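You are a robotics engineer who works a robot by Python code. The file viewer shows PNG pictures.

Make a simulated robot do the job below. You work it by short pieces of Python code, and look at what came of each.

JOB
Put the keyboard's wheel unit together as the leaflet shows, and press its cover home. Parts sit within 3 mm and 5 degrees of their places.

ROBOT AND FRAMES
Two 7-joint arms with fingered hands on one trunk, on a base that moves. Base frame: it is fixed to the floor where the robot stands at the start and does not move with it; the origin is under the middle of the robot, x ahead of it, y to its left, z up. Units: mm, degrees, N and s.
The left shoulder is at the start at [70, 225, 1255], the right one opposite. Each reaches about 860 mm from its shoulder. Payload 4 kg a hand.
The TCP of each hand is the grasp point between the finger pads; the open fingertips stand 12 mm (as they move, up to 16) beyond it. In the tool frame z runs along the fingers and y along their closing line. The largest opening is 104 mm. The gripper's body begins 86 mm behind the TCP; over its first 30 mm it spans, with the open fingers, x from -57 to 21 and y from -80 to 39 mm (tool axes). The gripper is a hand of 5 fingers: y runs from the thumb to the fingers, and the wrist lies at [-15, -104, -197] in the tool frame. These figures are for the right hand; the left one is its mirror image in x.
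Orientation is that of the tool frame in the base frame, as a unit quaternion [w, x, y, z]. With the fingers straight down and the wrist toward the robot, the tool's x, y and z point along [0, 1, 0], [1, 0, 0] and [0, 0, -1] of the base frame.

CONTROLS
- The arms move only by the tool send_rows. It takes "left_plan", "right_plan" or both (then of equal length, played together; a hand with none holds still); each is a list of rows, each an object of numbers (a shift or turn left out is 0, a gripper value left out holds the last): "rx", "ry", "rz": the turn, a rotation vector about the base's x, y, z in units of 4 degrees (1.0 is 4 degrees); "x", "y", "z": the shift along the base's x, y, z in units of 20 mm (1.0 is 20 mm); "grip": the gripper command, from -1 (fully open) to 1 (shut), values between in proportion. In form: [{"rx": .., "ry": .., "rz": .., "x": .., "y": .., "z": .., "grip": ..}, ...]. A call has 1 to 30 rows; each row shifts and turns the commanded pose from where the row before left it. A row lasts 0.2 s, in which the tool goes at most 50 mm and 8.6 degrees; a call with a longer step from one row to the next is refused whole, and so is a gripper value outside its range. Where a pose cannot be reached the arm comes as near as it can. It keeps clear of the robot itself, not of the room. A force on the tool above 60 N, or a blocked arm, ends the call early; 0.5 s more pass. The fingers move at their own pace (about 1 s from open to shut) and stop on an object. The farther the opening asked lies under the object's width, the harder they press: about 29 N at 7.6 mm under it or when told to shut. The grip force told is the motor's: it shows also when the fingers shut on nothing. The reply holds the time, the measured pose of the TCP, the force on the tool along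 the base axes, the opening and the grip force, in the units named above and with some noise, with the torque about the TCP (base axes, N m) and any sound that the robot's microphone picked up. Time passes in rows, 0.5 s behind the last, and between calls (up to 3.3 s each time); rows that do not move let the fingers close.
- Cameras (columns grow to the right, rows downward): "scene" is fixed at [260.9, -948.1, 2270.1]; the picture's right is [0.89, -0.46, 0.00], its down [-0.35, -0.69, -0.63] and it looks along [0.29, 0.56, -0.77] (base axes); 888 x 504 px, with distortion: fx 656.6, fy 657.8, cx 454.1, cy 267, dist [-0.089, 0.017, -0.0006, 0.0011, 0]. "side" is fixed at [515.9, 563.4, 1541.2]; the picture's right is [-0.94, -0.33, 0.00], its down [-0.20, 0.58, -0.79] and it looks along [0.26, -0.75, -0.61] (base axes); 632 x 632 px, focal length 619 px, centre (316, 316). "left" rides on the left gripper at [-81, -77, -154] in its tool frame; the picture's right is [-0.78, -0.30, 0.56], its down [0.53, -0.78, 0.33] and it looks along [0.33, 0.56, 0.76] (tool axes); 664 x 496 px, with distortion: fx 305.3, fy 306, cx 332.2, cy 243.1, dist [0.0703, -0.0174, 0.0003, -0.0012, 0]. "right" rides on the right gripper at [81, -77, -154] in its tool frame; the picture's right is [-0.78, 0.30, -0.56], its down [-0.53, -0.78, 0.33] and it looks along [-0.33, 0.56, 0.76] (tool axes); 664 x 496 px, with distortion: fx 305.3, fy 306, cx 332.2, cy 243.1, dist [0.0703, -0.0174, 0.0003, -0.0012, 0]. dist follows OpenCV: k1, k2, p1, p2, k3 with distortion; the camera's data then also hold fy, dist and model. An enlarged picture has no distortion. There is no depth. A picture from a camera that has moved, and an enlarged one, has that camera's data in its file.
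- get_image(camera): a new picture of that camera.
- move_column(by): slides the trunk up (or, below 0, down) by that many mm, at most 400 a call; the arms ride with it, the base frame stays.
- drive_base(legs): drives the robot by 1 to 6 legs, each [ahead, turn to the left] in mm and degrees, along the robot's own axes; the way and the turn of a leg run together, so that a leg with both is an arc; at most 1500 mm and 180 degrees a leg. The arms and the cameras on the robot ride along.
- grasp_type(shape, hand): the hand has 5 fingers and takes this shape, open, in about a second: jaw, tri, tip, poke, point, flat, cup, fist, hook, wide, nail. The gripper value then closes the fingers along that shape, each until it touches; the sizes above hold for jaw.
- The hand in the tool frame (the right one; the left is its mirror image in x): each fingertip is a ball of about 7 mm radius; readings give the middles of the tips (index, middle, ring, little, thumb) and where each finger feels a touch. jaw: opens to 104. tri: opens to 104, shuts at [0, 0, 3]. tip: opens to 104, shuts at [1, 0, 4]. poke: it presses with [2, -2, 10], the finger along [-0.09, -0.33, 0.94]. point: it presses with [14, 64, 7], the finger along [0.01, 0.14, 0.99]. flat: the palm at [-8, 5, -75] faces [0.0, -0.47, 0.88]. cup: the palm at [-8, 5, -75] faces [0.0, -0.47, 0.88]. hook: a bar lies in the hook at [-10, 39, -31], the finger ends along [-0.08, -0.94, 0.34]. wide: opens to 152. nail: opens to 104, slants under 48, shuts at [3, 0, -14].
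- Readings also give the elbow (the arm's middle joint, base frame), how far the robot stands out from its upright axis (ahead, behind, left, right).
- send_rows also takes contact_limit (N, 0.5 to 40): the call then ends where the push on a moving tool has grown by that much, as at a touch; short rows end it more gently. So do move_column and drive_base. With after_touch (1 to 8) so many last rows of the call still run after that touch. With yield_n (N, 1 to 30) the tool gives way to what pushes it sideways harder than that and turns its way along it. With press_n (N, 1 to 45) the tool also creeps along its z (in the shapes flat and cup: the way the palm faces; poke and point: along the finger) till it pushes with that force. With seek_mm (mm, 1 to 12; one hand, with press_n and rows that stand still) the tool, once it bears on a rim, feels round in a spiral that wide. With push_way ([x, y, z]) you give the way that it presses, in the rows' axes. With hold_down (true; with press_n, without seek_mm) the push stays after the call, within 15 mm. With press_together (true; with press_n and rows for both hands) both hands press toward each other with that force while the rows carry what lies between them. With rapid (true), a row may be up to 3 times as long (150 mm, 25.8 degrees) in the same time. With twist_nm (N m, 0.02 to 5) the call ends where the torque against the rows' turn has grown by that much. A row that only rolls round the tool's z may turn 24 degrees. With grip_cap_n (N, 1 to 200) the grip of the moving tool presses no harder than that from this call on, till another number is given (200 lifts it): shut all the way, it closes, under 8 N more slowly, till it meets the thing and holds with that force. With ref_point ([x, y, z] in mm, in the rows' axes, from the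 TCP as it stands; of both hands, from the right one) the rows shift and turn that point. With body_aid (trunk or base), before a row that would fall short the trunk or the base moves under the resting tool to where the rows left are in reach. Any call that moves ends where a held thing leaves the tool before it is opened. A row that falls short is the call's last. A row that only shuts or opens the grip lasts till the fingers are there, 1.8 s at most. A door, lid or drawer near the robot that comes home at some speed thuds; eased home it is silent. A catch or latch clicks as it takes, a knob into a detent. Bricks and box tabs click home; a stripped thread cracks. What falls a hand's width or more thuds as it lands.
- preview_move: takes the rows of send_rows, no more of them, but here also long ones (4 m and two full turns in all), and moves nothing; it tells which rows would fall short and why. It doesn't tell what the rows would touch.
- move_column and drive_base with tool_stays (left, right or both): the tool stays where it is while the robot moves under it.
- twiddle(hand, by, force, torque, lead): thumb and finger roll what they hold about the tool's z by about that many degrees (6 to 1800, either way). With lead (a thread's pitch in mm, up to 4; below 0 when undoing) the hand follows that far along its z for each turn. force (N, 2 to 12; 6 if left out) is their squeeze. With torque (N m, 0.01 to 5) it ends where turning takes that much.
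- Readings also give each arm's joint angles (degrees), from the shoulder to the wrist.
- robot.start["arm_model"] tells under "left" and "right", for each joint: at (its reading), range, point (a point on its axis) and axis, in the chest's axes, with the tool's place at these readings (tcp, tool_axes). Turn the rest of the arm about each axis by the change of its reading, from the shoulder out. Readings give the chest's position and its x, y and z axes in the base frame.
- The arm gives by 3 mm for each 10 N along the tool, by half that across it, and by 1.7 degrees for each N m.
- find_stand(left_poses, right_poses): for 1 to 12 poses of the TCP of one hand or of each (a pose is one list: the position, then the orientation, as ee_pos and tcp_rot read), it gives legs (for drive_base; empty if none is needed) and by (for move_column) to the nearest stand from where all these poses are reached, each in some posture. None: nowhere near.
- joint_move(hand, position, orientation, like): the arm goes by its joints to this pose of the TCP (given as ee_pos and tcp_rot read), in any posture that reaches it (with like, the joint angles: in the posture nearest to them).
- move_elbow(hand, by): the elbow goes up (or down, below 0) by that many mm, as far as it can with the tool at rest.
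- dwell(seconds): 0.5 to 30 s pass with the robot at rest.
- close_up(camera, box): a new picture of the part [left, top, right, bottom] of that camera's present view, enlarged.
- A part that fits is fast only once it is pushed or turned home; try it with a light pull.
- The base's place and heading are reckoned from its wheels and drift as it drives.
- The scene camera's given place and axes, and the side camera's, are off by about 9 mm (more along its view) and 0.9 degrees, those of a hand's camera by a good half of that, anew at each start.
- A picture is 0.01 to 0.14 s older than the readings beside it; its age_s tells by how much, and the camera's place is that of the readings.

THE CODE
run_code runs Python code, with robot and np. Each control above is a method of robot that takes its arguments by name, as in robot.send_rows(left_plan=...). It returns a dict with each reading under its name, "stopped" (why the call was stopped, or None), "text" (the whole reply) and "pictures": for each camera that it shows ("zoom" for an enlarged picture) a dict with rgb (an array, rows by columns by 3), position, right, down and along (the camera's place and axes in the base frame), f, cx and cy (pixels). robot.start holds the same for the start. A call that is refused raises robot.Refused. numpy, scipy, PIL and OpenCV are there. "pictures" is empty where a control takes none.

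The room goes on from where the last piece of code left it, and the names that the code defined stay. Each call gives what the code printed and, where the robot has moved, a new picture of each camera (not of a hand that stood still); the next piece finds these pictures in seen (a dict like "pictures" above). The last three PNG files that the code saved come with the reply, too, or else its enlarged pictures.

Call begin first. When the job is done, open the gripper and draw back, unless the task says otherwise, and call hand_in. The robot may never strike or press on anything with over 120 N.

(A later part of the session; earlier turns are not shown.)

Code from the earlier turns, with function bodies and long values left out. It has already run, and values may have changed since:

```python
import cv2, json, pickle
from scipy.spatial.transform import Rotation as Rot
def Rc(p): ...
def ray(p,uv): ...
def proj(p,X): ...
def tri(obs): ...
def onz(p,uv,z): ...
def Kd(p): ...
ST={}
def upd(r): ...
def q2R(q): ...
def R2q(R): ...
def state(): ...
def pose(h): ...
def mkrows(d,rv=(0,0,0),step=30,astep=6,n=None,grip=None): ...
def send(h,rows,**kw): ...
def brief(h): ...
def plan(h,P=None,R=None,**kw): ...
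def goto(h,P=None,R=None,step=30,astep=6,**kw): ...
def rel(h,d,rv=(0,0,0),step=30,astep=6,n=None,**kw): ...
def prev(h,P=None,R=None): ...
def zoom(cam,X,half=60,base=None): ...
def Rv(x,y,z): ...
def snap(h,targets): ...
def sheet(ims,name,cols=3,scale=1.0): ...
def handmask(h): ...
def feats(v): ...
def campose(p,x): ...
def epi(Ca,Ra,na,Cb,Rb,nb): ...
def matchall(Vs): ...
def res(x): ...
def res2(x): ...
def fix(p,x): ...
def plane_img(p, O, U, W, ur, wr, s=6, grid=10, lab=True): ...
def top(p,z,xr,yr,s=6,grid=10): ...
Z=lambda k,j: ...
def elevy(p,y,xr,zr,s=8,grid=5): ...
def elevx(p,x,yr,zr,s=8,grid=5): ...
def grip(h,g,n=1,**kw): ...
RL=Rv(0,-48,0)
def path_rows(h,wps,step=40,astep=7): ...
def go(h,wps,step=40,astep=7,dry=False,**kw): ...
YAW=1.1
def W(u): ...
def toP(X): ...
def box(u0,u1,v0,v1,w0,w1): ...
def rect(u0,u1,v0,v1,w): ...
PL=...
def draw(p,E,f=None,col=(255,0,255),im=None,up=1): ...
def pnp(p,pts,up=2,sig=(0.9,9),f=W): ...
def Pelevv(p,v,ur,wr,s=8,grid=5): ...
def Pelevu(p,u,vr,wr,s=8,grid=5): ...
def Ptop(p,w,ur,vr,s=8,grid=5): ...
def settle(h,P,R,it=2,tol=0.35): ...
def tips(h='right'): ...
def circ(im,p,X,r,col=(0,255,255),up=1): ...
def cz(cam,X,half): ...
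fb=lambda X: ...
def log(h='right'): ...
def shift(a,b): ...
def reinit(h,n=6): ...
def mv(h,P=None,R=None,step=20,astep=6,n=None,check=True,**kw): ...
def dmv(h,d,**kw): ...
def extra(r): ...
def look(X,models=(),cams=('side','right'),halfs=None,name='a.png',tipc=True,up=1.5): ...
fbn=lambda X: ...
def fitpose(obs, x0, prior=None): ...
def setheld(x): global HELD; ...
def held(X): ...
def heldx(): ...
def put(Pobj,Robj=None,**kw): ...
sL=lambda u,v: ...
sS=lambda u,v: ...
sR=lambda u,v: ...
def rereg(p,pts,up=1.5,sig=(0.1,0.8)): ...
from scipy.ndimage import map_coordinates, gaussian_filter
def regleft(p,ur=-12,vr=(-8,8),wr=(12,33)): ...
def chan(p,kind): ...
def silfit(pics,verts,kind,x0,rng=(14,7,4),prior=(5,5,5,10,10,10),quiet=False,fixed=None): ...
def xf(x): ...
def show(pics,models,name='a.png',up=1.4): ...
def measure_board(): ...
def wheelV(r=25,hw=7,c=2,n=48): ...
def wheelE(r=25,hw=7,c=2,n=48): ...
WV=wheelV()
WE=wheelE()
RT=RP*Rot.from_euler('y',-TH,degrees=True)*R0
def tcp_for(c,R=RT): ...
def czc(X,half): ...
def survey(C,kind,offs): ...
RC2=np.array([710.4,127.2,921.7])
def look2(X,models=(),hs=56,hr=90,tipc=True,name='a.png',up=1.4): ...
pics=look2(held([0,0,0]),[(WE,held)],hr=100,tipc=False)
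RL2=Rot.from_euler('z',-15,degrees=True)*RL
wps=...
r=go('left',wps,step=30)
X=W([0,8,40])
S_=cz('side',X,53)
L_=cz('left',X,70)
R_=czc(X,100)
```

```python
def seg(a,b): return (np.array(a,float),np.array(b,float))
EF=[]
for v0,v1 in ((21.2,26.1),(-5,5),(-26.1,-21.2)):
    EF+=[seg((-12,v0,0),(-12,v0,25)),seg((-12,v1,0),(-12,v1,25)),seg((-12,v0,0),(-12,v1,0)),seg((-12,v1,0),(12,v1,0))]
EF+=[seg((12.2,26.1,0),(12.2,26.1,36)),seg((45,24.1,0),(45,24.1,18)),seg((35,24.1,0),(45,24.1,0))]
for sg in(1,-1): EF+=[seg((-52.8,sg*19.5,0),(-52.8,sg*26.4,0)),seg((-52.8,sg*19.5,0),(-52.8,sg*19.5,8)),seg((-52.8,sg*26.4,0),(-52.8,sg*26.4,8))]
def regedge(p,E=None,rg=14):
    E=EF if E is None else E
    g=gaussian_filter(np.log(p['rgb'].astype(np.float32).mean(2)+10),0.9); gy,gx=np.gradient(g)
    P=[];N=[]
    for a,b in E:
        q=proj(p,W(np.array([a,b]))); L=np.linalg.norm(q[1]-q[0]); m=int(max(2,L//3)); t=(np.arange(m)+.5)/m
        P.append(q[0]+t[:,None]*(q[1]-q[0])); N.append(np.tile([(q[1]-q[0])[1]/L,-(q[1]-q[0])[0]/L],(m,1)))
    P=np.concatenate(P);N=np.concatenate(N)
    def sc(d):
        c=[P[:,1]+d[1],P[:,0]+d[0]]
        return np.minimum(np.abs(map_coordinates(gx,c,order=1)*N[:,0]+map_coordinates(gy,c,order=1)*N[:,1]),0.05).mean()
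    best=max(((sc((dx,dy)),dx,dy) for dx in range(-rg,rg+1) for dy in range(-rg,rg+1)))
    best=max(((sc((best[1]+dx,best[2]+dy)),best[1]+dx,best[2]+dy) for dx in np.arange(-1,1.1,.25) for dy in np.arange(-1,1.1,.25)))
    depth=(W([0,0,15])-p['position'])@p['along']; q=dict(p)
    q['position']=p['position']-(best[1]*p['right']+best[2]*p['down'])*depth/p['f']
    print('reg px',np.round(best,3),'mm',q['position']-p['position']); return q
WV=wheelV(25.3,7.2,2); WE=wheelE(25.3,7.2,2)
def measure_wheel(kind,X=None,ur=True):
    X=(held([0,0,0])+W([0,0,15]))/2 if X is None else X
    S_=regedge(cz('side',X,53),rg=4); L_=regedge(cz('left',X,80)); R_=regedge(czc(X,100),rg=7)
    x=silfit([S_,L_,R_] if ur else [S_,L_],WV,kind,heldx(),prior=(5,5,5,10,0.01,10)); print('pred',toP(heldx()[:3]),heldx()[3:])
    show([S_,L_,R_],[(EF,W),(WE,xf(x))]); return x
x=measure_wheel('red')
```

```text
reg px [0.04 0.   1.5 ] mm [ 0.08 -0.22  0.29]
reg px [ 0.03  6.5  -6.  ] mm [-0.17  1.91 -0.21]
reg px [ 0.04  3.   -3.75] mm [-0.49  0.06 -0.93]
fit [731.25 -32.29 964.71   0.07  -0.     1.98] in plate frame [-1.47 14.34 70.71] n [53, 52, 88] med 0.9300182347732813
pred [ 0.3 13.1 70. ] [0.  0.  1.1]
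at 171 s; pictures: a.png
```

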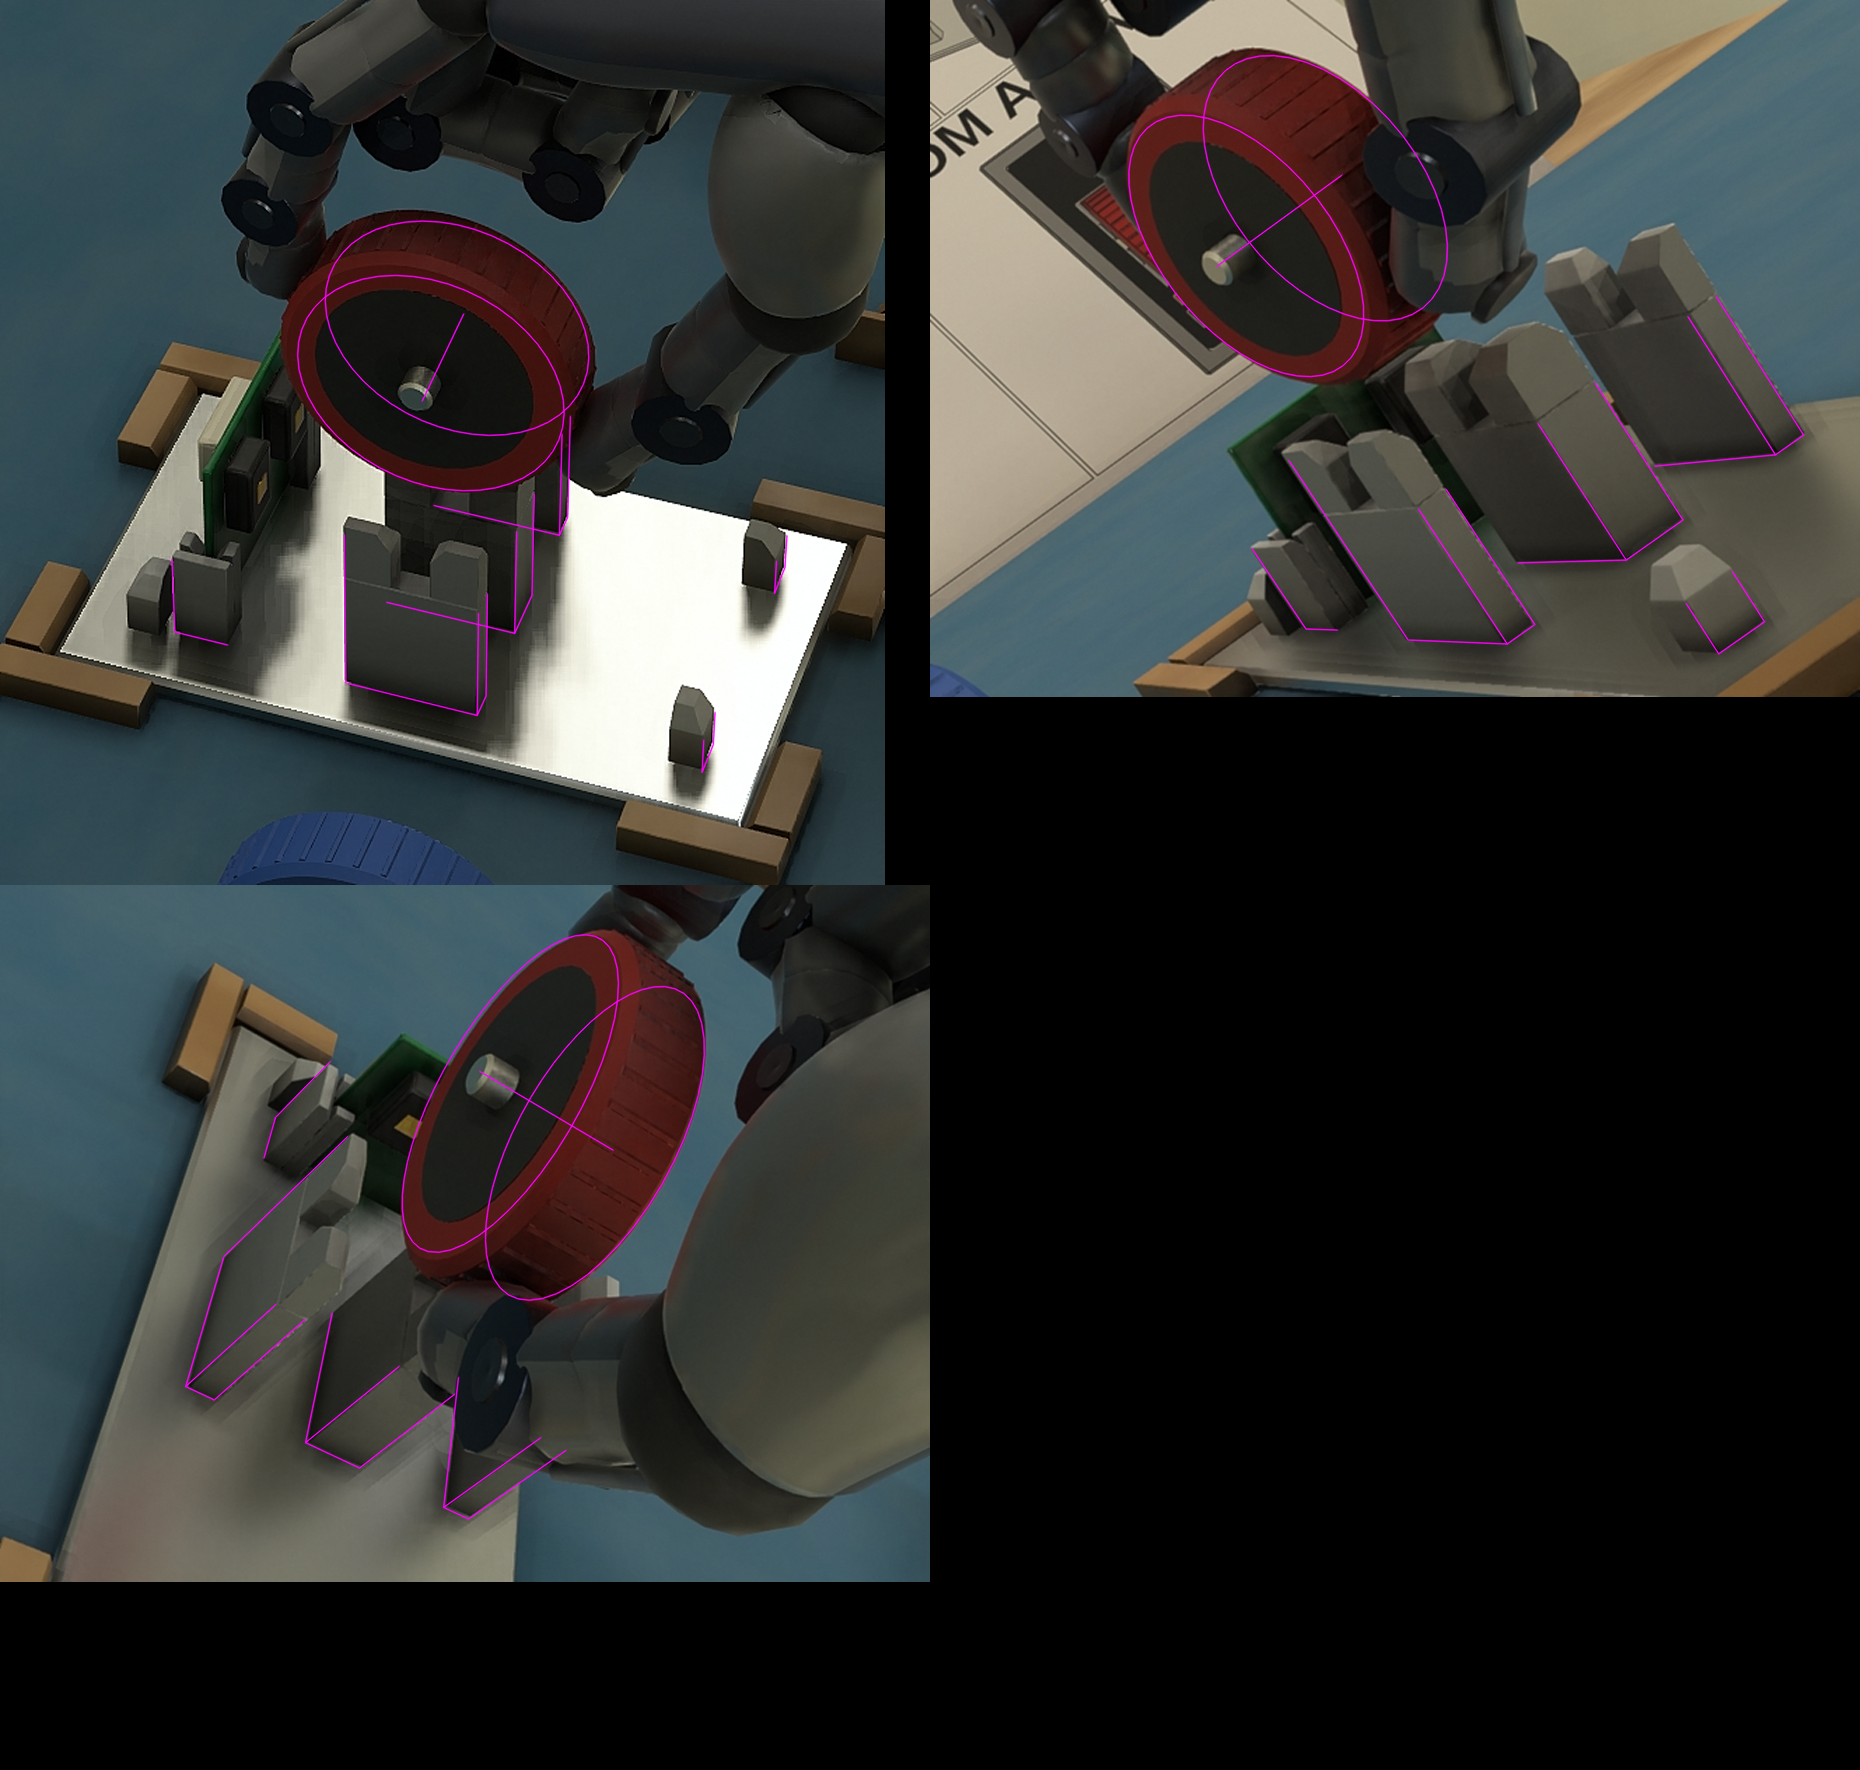

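```python
def three(X=None):
    X=(held([0,0,0])+W([0,0,15]))/2 if X is None else X
    return regedge(cz('side',X,53),rg=4),regedge(cz('left',X,80)),regedge(czc(X,100),rg=7)
P3=three()
def crops(pics,X,half=30,s=8,name='b.png'):
    ims=[];org=[]
    for p in pics:
        u=np.round(proj(p,X)[0]).astype(int); c=cv2.getRectSubPix(p['rgb'],(2*half+1,2*half+1),(float(u[0]),float(u[1])))
        im=cv2.resize(c,None,fx=s,fy=s,interpolation=cv2.INTER_CUBIC); org.append(u-half)
        q=(proj(p,X)[0]-(u-half)+0.5)*s-0.5; cv2.drawMarker(im,tuple(int(a) for a in q),(255,0,255),cv2.MARKER_CROSS,14,1); ims.append(im)
    sheet(ims,name,len(ims)); w=(2*half+1)*s
    return lambda i,u,v:(pics[i],((u-i*w+0.5)/s-0.5+org[i][0],(v+0.5)/s-0.5+org[i][1]))
cp=crops(P3,held([0,11.5,0]))
```

```text
reg px [0.04 0.   1.5 ] mm [ 0.08 -0.22  0.29]
reg px [ 0.03  6.5  -6.  ] mm [-0.17  1.91 -0.21]
reg px [ 0.04  3.   -3.75] mm [-0.49  0.06 -0.93]
at 171 s; pictures: b.png
```

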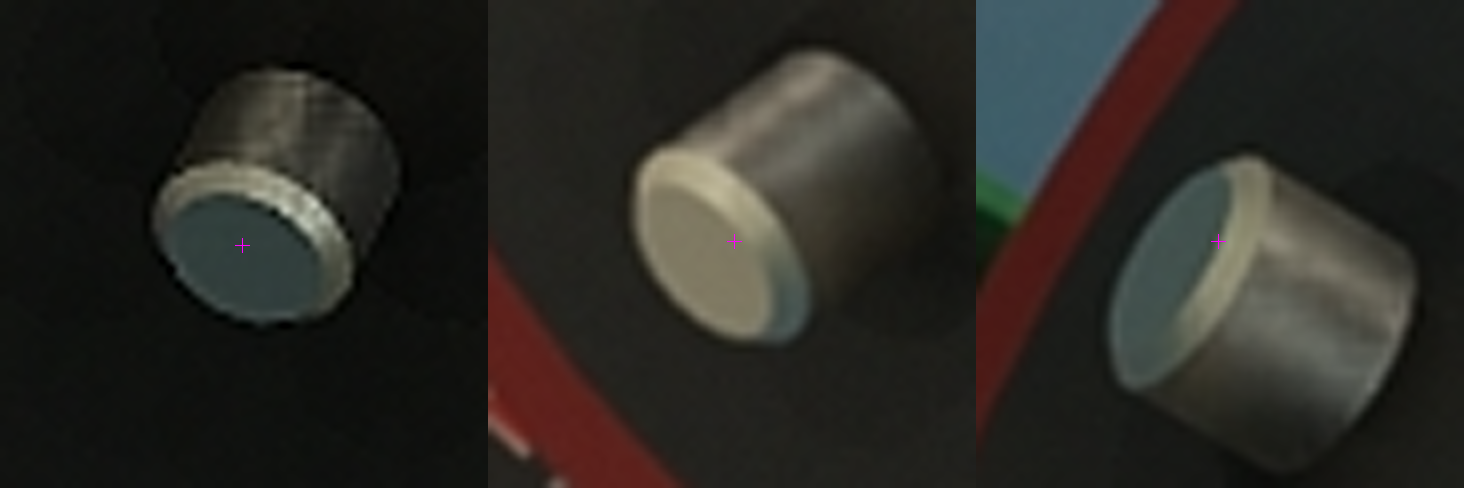

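```python
A,e=tri([cp(0,246,259),cp(1,706,262),cp(2,1171,272)]); print(toP(A),e)
B,e=tri([cp(0,302,150),cp(1,845,150),cp(2,1335,360)]); print('root',toP(B),e)
```

```text
[-0.33 25.47 69.87] [0.4, 0.4, 0.7]
root [-0.44 20.89 70.18] [0.5, 0.4, 0.6]
at 171 s; pictures: none, as the robot has not moved
```

```python
setheld(np.r_[W([-0.35,13.45,70.0]),0,0,YAW+0.2])
put(W([0.3,13.1,64]),step=3)
r=put(W([0.3,13.1,43]),step=1.5,contact_limit=2.5); extra(r)
P3=three(); show(P3[:2],[]); cp=crops(P3,held([0,12,0]),half=60,s=4)
```

```text
cmd [732.86 -34.35 961.24] read-cmd [0.64 0.25 0.76] [-0.03  0.01  0.01] F [-1.2, 0.4, 0.6] w 44.0 gf 9.0
cmd [732.86 -34.35 940.24] read-cmd [-0.16  0.05  0.36] [-0.03  0.01  0.01] F [-0.5, 0.1, -0.5] w 44.0 gf 8.7
['right_touch: [[0.0, 24.2, 3.8], -, -, -, [0.3, -25.6, 3.8]]']
reg px [ 0.03  0.   -0.25] mm [-0.01  0.04 -0.05]
reg px [ 0.03  6.25 -6.  ] mm [-0.17  1.86 -0.24]
reg px [0.03 6.   0.75] mm [ 0.04  1.04 -0.69]
at 175 s; pictures: scene, right, side, a.png, b.png
```

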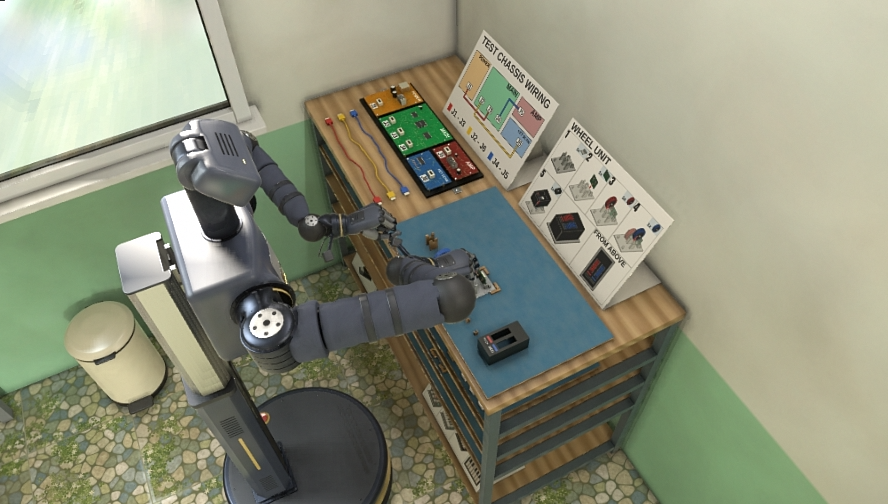

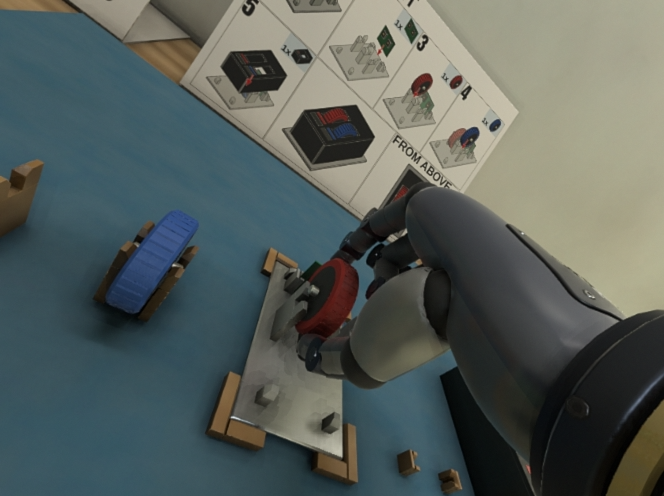

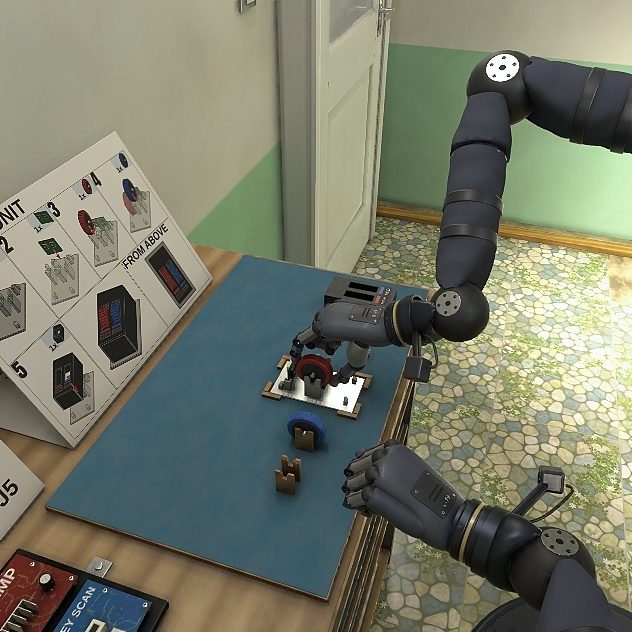

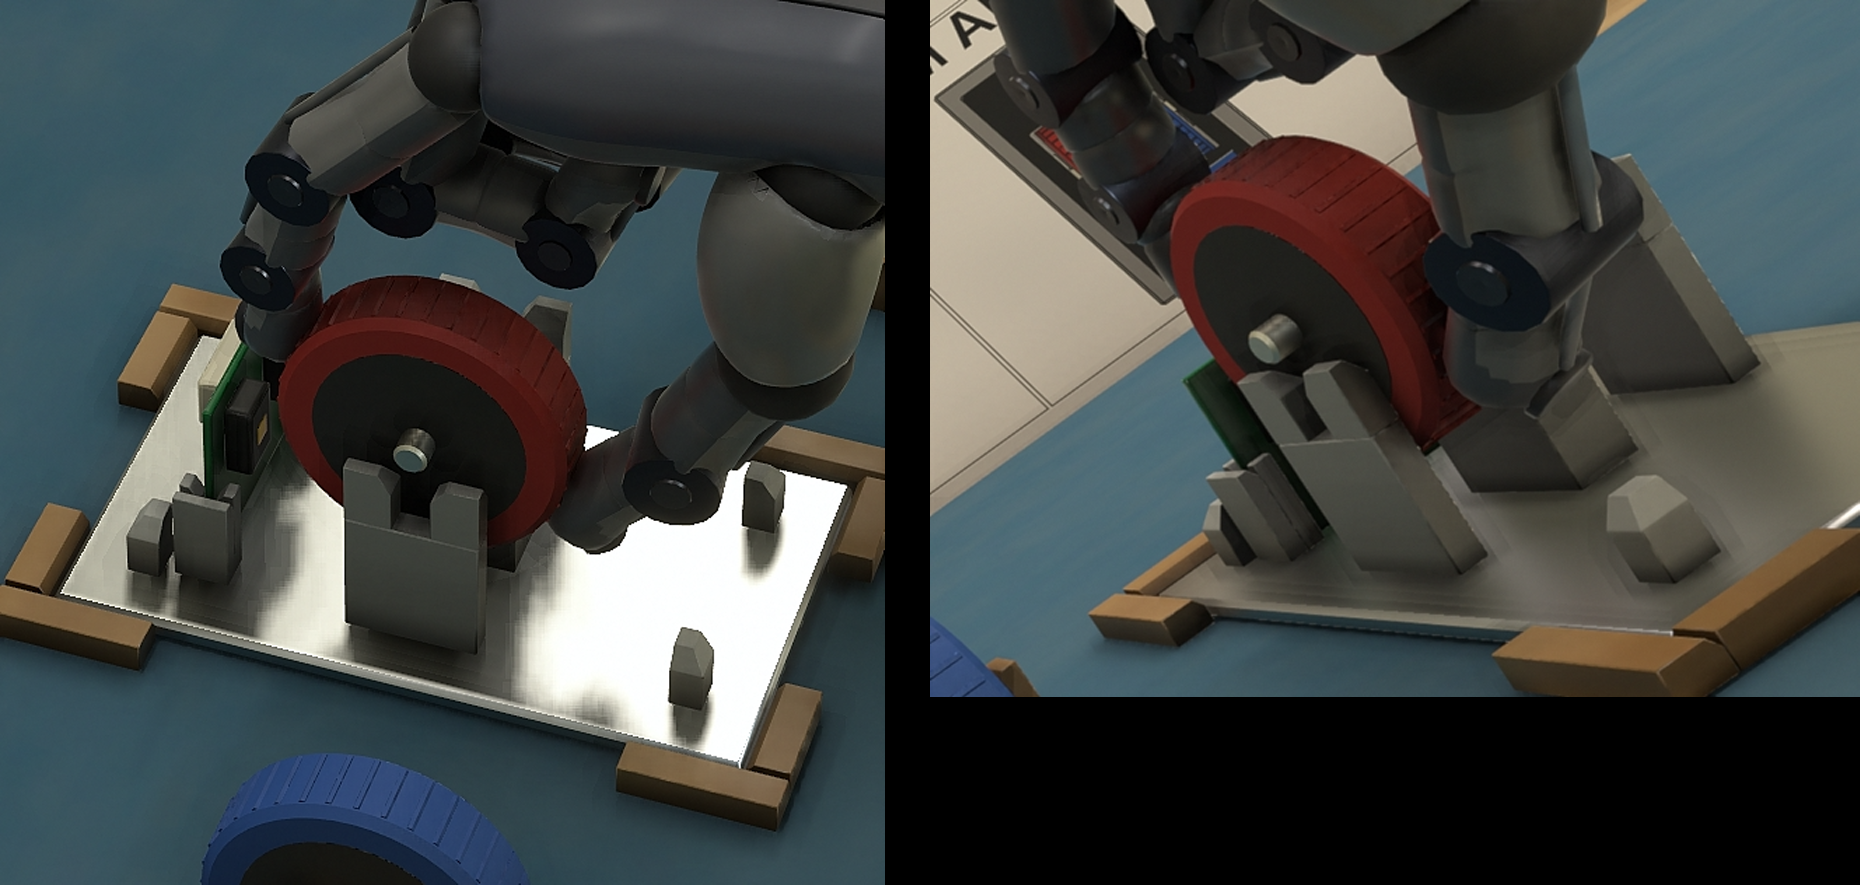

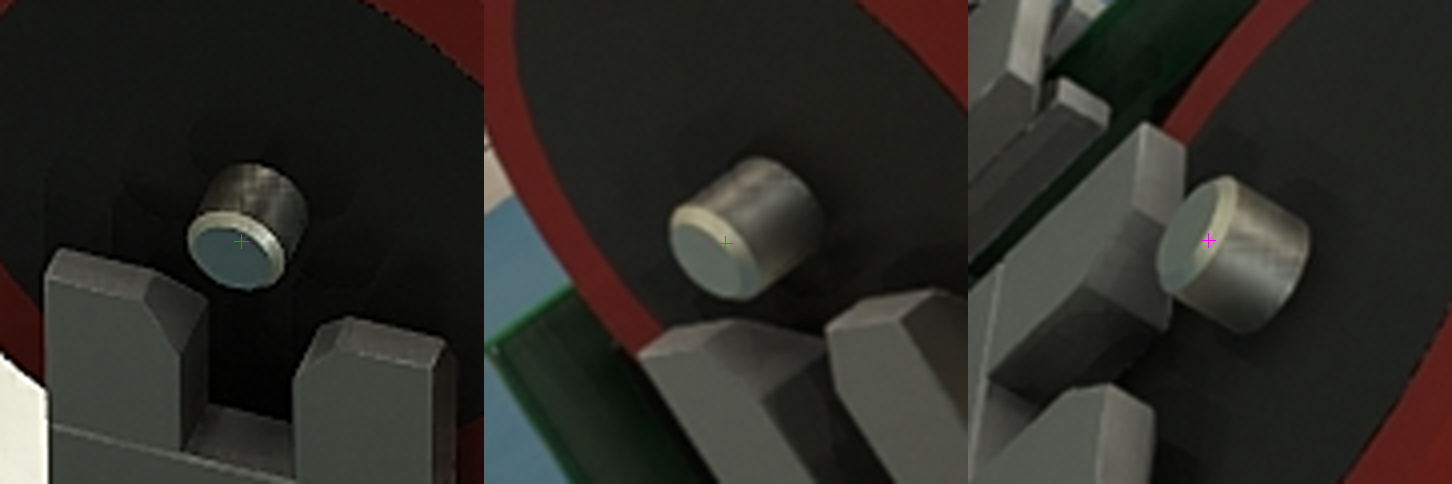

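```python
A,e=tri([cp(0,234,257),cp(1,707,259),cp(2,1189,235)]); a=toP(A); print(a,e)
setheld(np.r_[W(a-[0,12.1,0]),0,0,YAW])
put(W([0.3,13.15,41]),step=1)
r=put(W([0.3,13.15,27.6]),step=1,contact_limit=2.5); extra(r)
r=state(); print(r['right_mean force'],r['right_touch'])
P3=three(W([0,10,25])); show(P3[:2],[]); cp=crops(P3,W([0.3,25.2,28.3]),half=60,s=4)
```

```text
[ 0.36 26.19 42.79] [0.1, 0.1, 0.2]
cmd [732.82 -35.29 938.46] read-cmd [-0.12 -0.61  0.64] [-0.03  0.01  0.01] F [-0.6, -0.5, -1.7] w 44.0 gf 9.3
STOPPED: stopped in row 14 (right hand): the force on the tool changed by as much as was asked; the commanded pose now lies on the row's line, as far along as the tool got
cmd [732.9 -35.6 926.4] read-cmd [0. 0. 0.] [0. 0. 0.] F [-1.2, -0.9, 2.4] w 43.4 gf 9.6
['right_touch: [[0.0, 24.6, 4.3], -, -, -, [0.1, -26.1, 3.0]]']
[-0.34, -0.16, 1.1] [[0.2, 24.4, 3.9], None, None, None, [-0.1, -26.2, 2.9]]
reg px [0.03 0.   0.  ] mm [0. 0. 0.]
reg px [ 0.03  6.5  -5.75] mm [-0.16  1.87 -0.16]
reg px [ 0.03  7.75 -2.  ] mm [-0.28  0.98 -1.23]
at 180 s; pictures: scene, right, side, a.png, b.png
```

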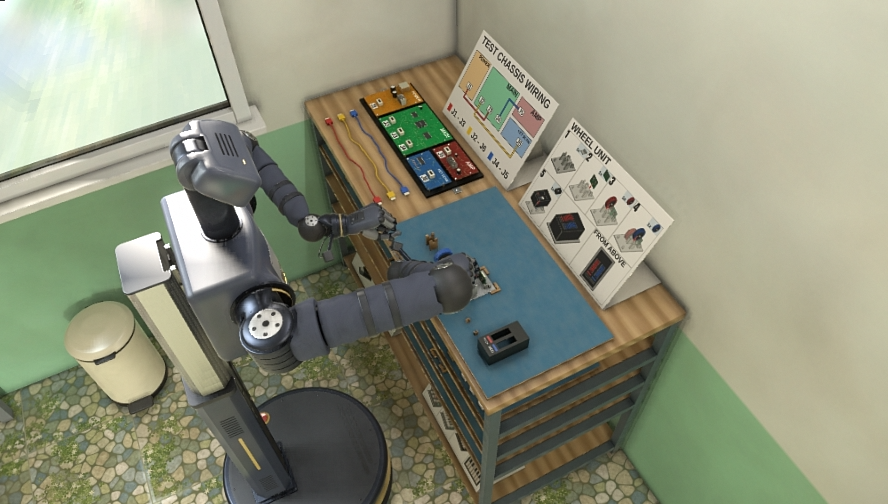

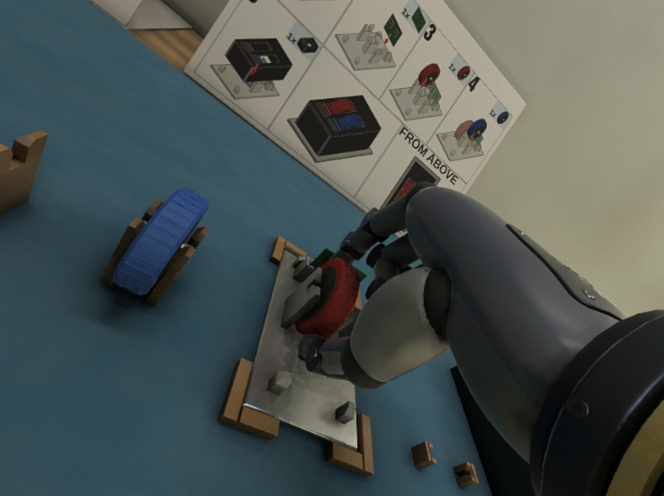

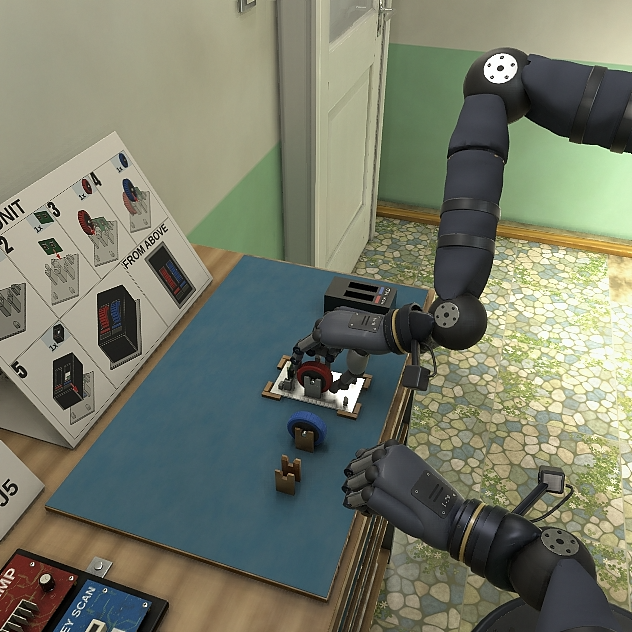

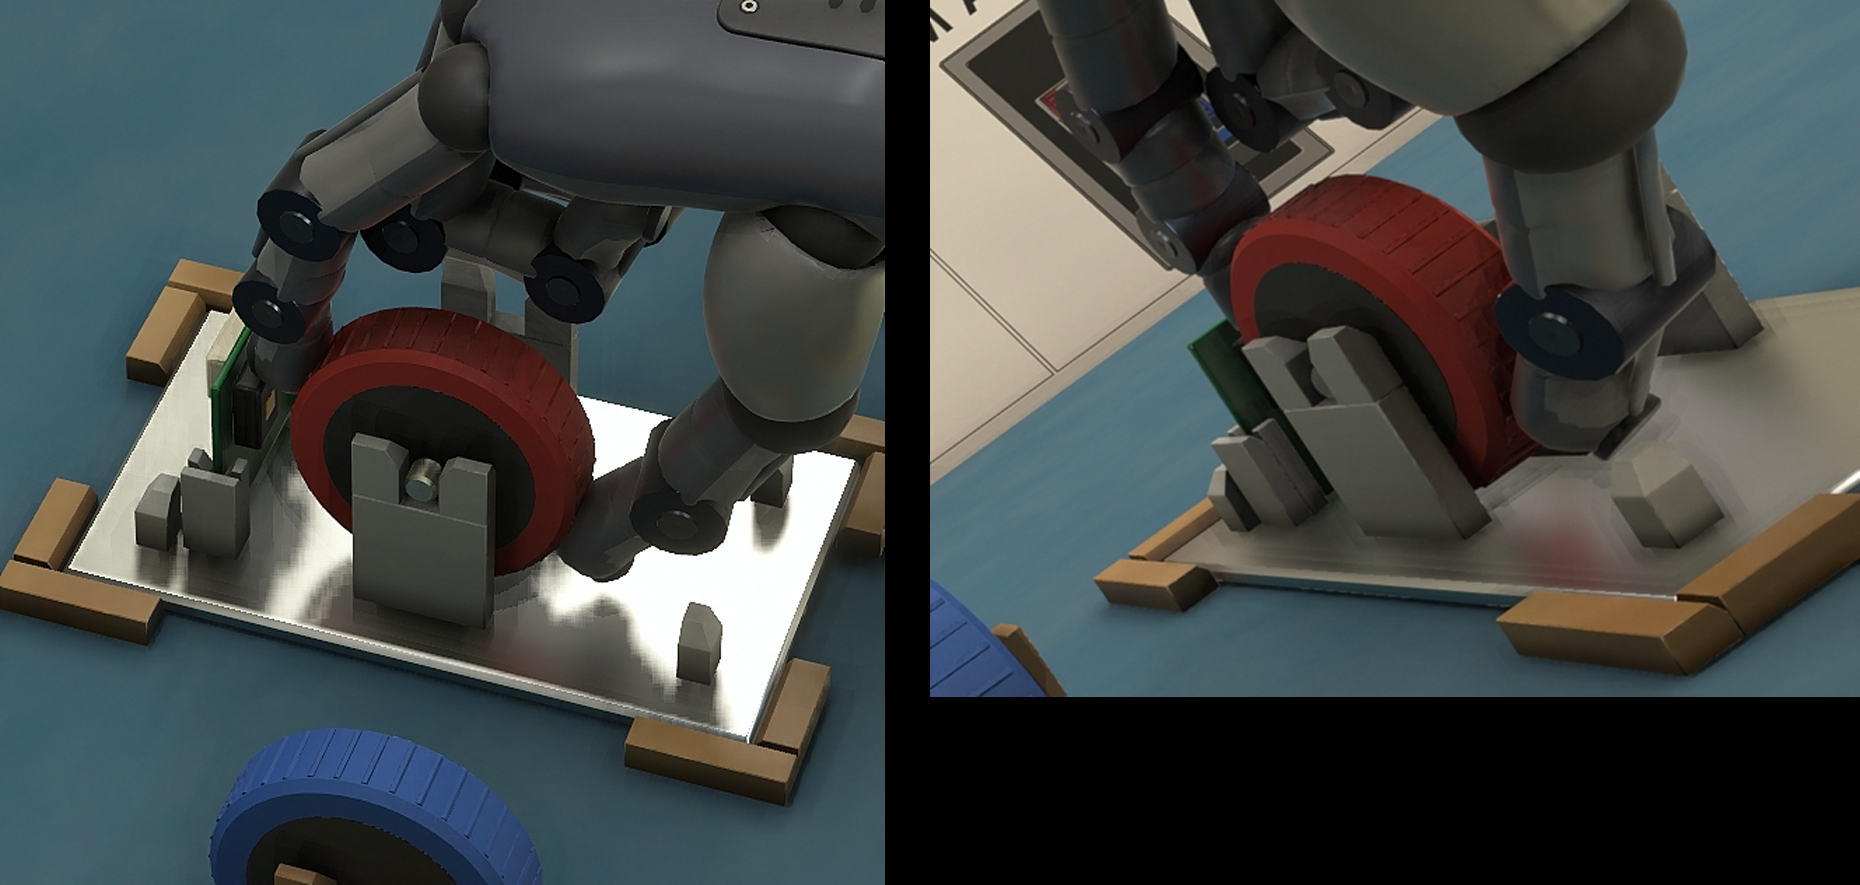

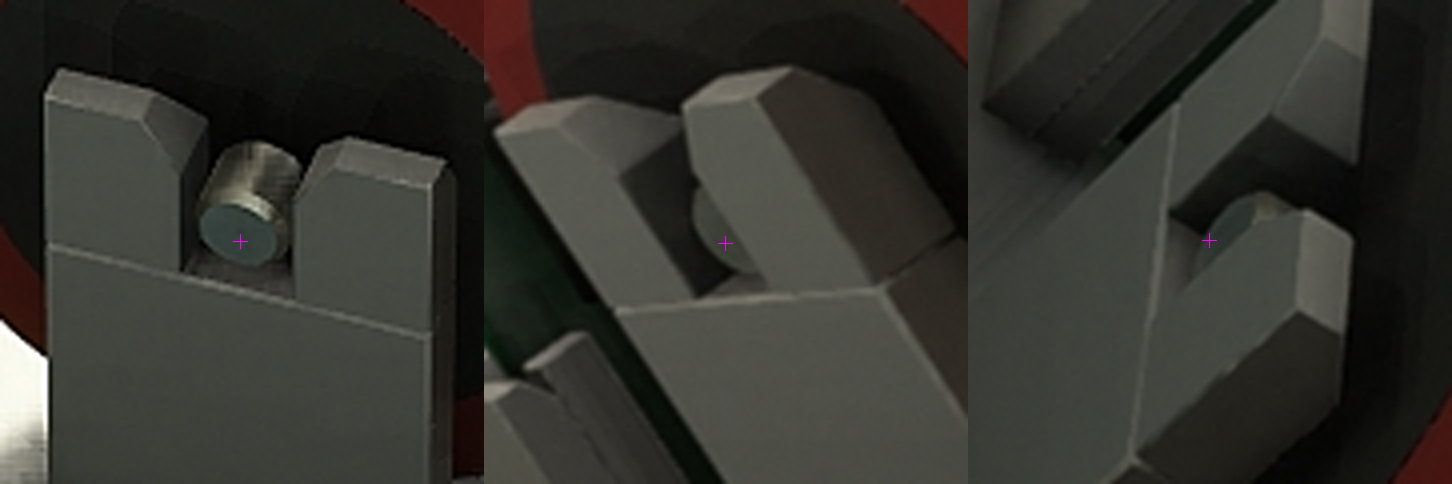

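```python
r=send('right',[dict(grip=-0.1)]+[dict(x=0.0)]*3); print(r['right_width'],r['right_fingertips'],r.get('right_touch'),r['right_mean force']); extra(r)
back=-RT.apply([0,0,1])
if not r.get('right_touch'):
    r=dmv('right',back*30,step=2.5,contact_limit=2.5); extra(r)
    r=dmv('right',[0,0,45],step=8)
P3=three(W([0,10,25])); show(P3,[]); cp=crops(P3,W([0.3,25.2,28.3]),half=60,s=4)
```

```text
57.2 [[0.1, 35.1, 3.2], [-7.8, -4.1, -47.7], [-24.8, -7.2, -56.0], [-35.6, -7.6, -62.0], [-0.1, -37.4, 2.5]] [[2.8, 38.6, 10.5], None, None, None, None] [-0.45, 0.17, 0.37]
['right_touch: [[2.8, 38.6, 10.5], -, -, -, -]']
reg px [0.03 0.   0.  ] mm [0. 0. 0.]
reg px [ 0.03  6.5  -5.25] mm [-0.15  1.81 -0.07]
reg px [ 0.03  8.   -2.75] mm [-0.37  0.94 -1.36]
at 182 s; pictures: scene, right, side, a.png, b.png
```

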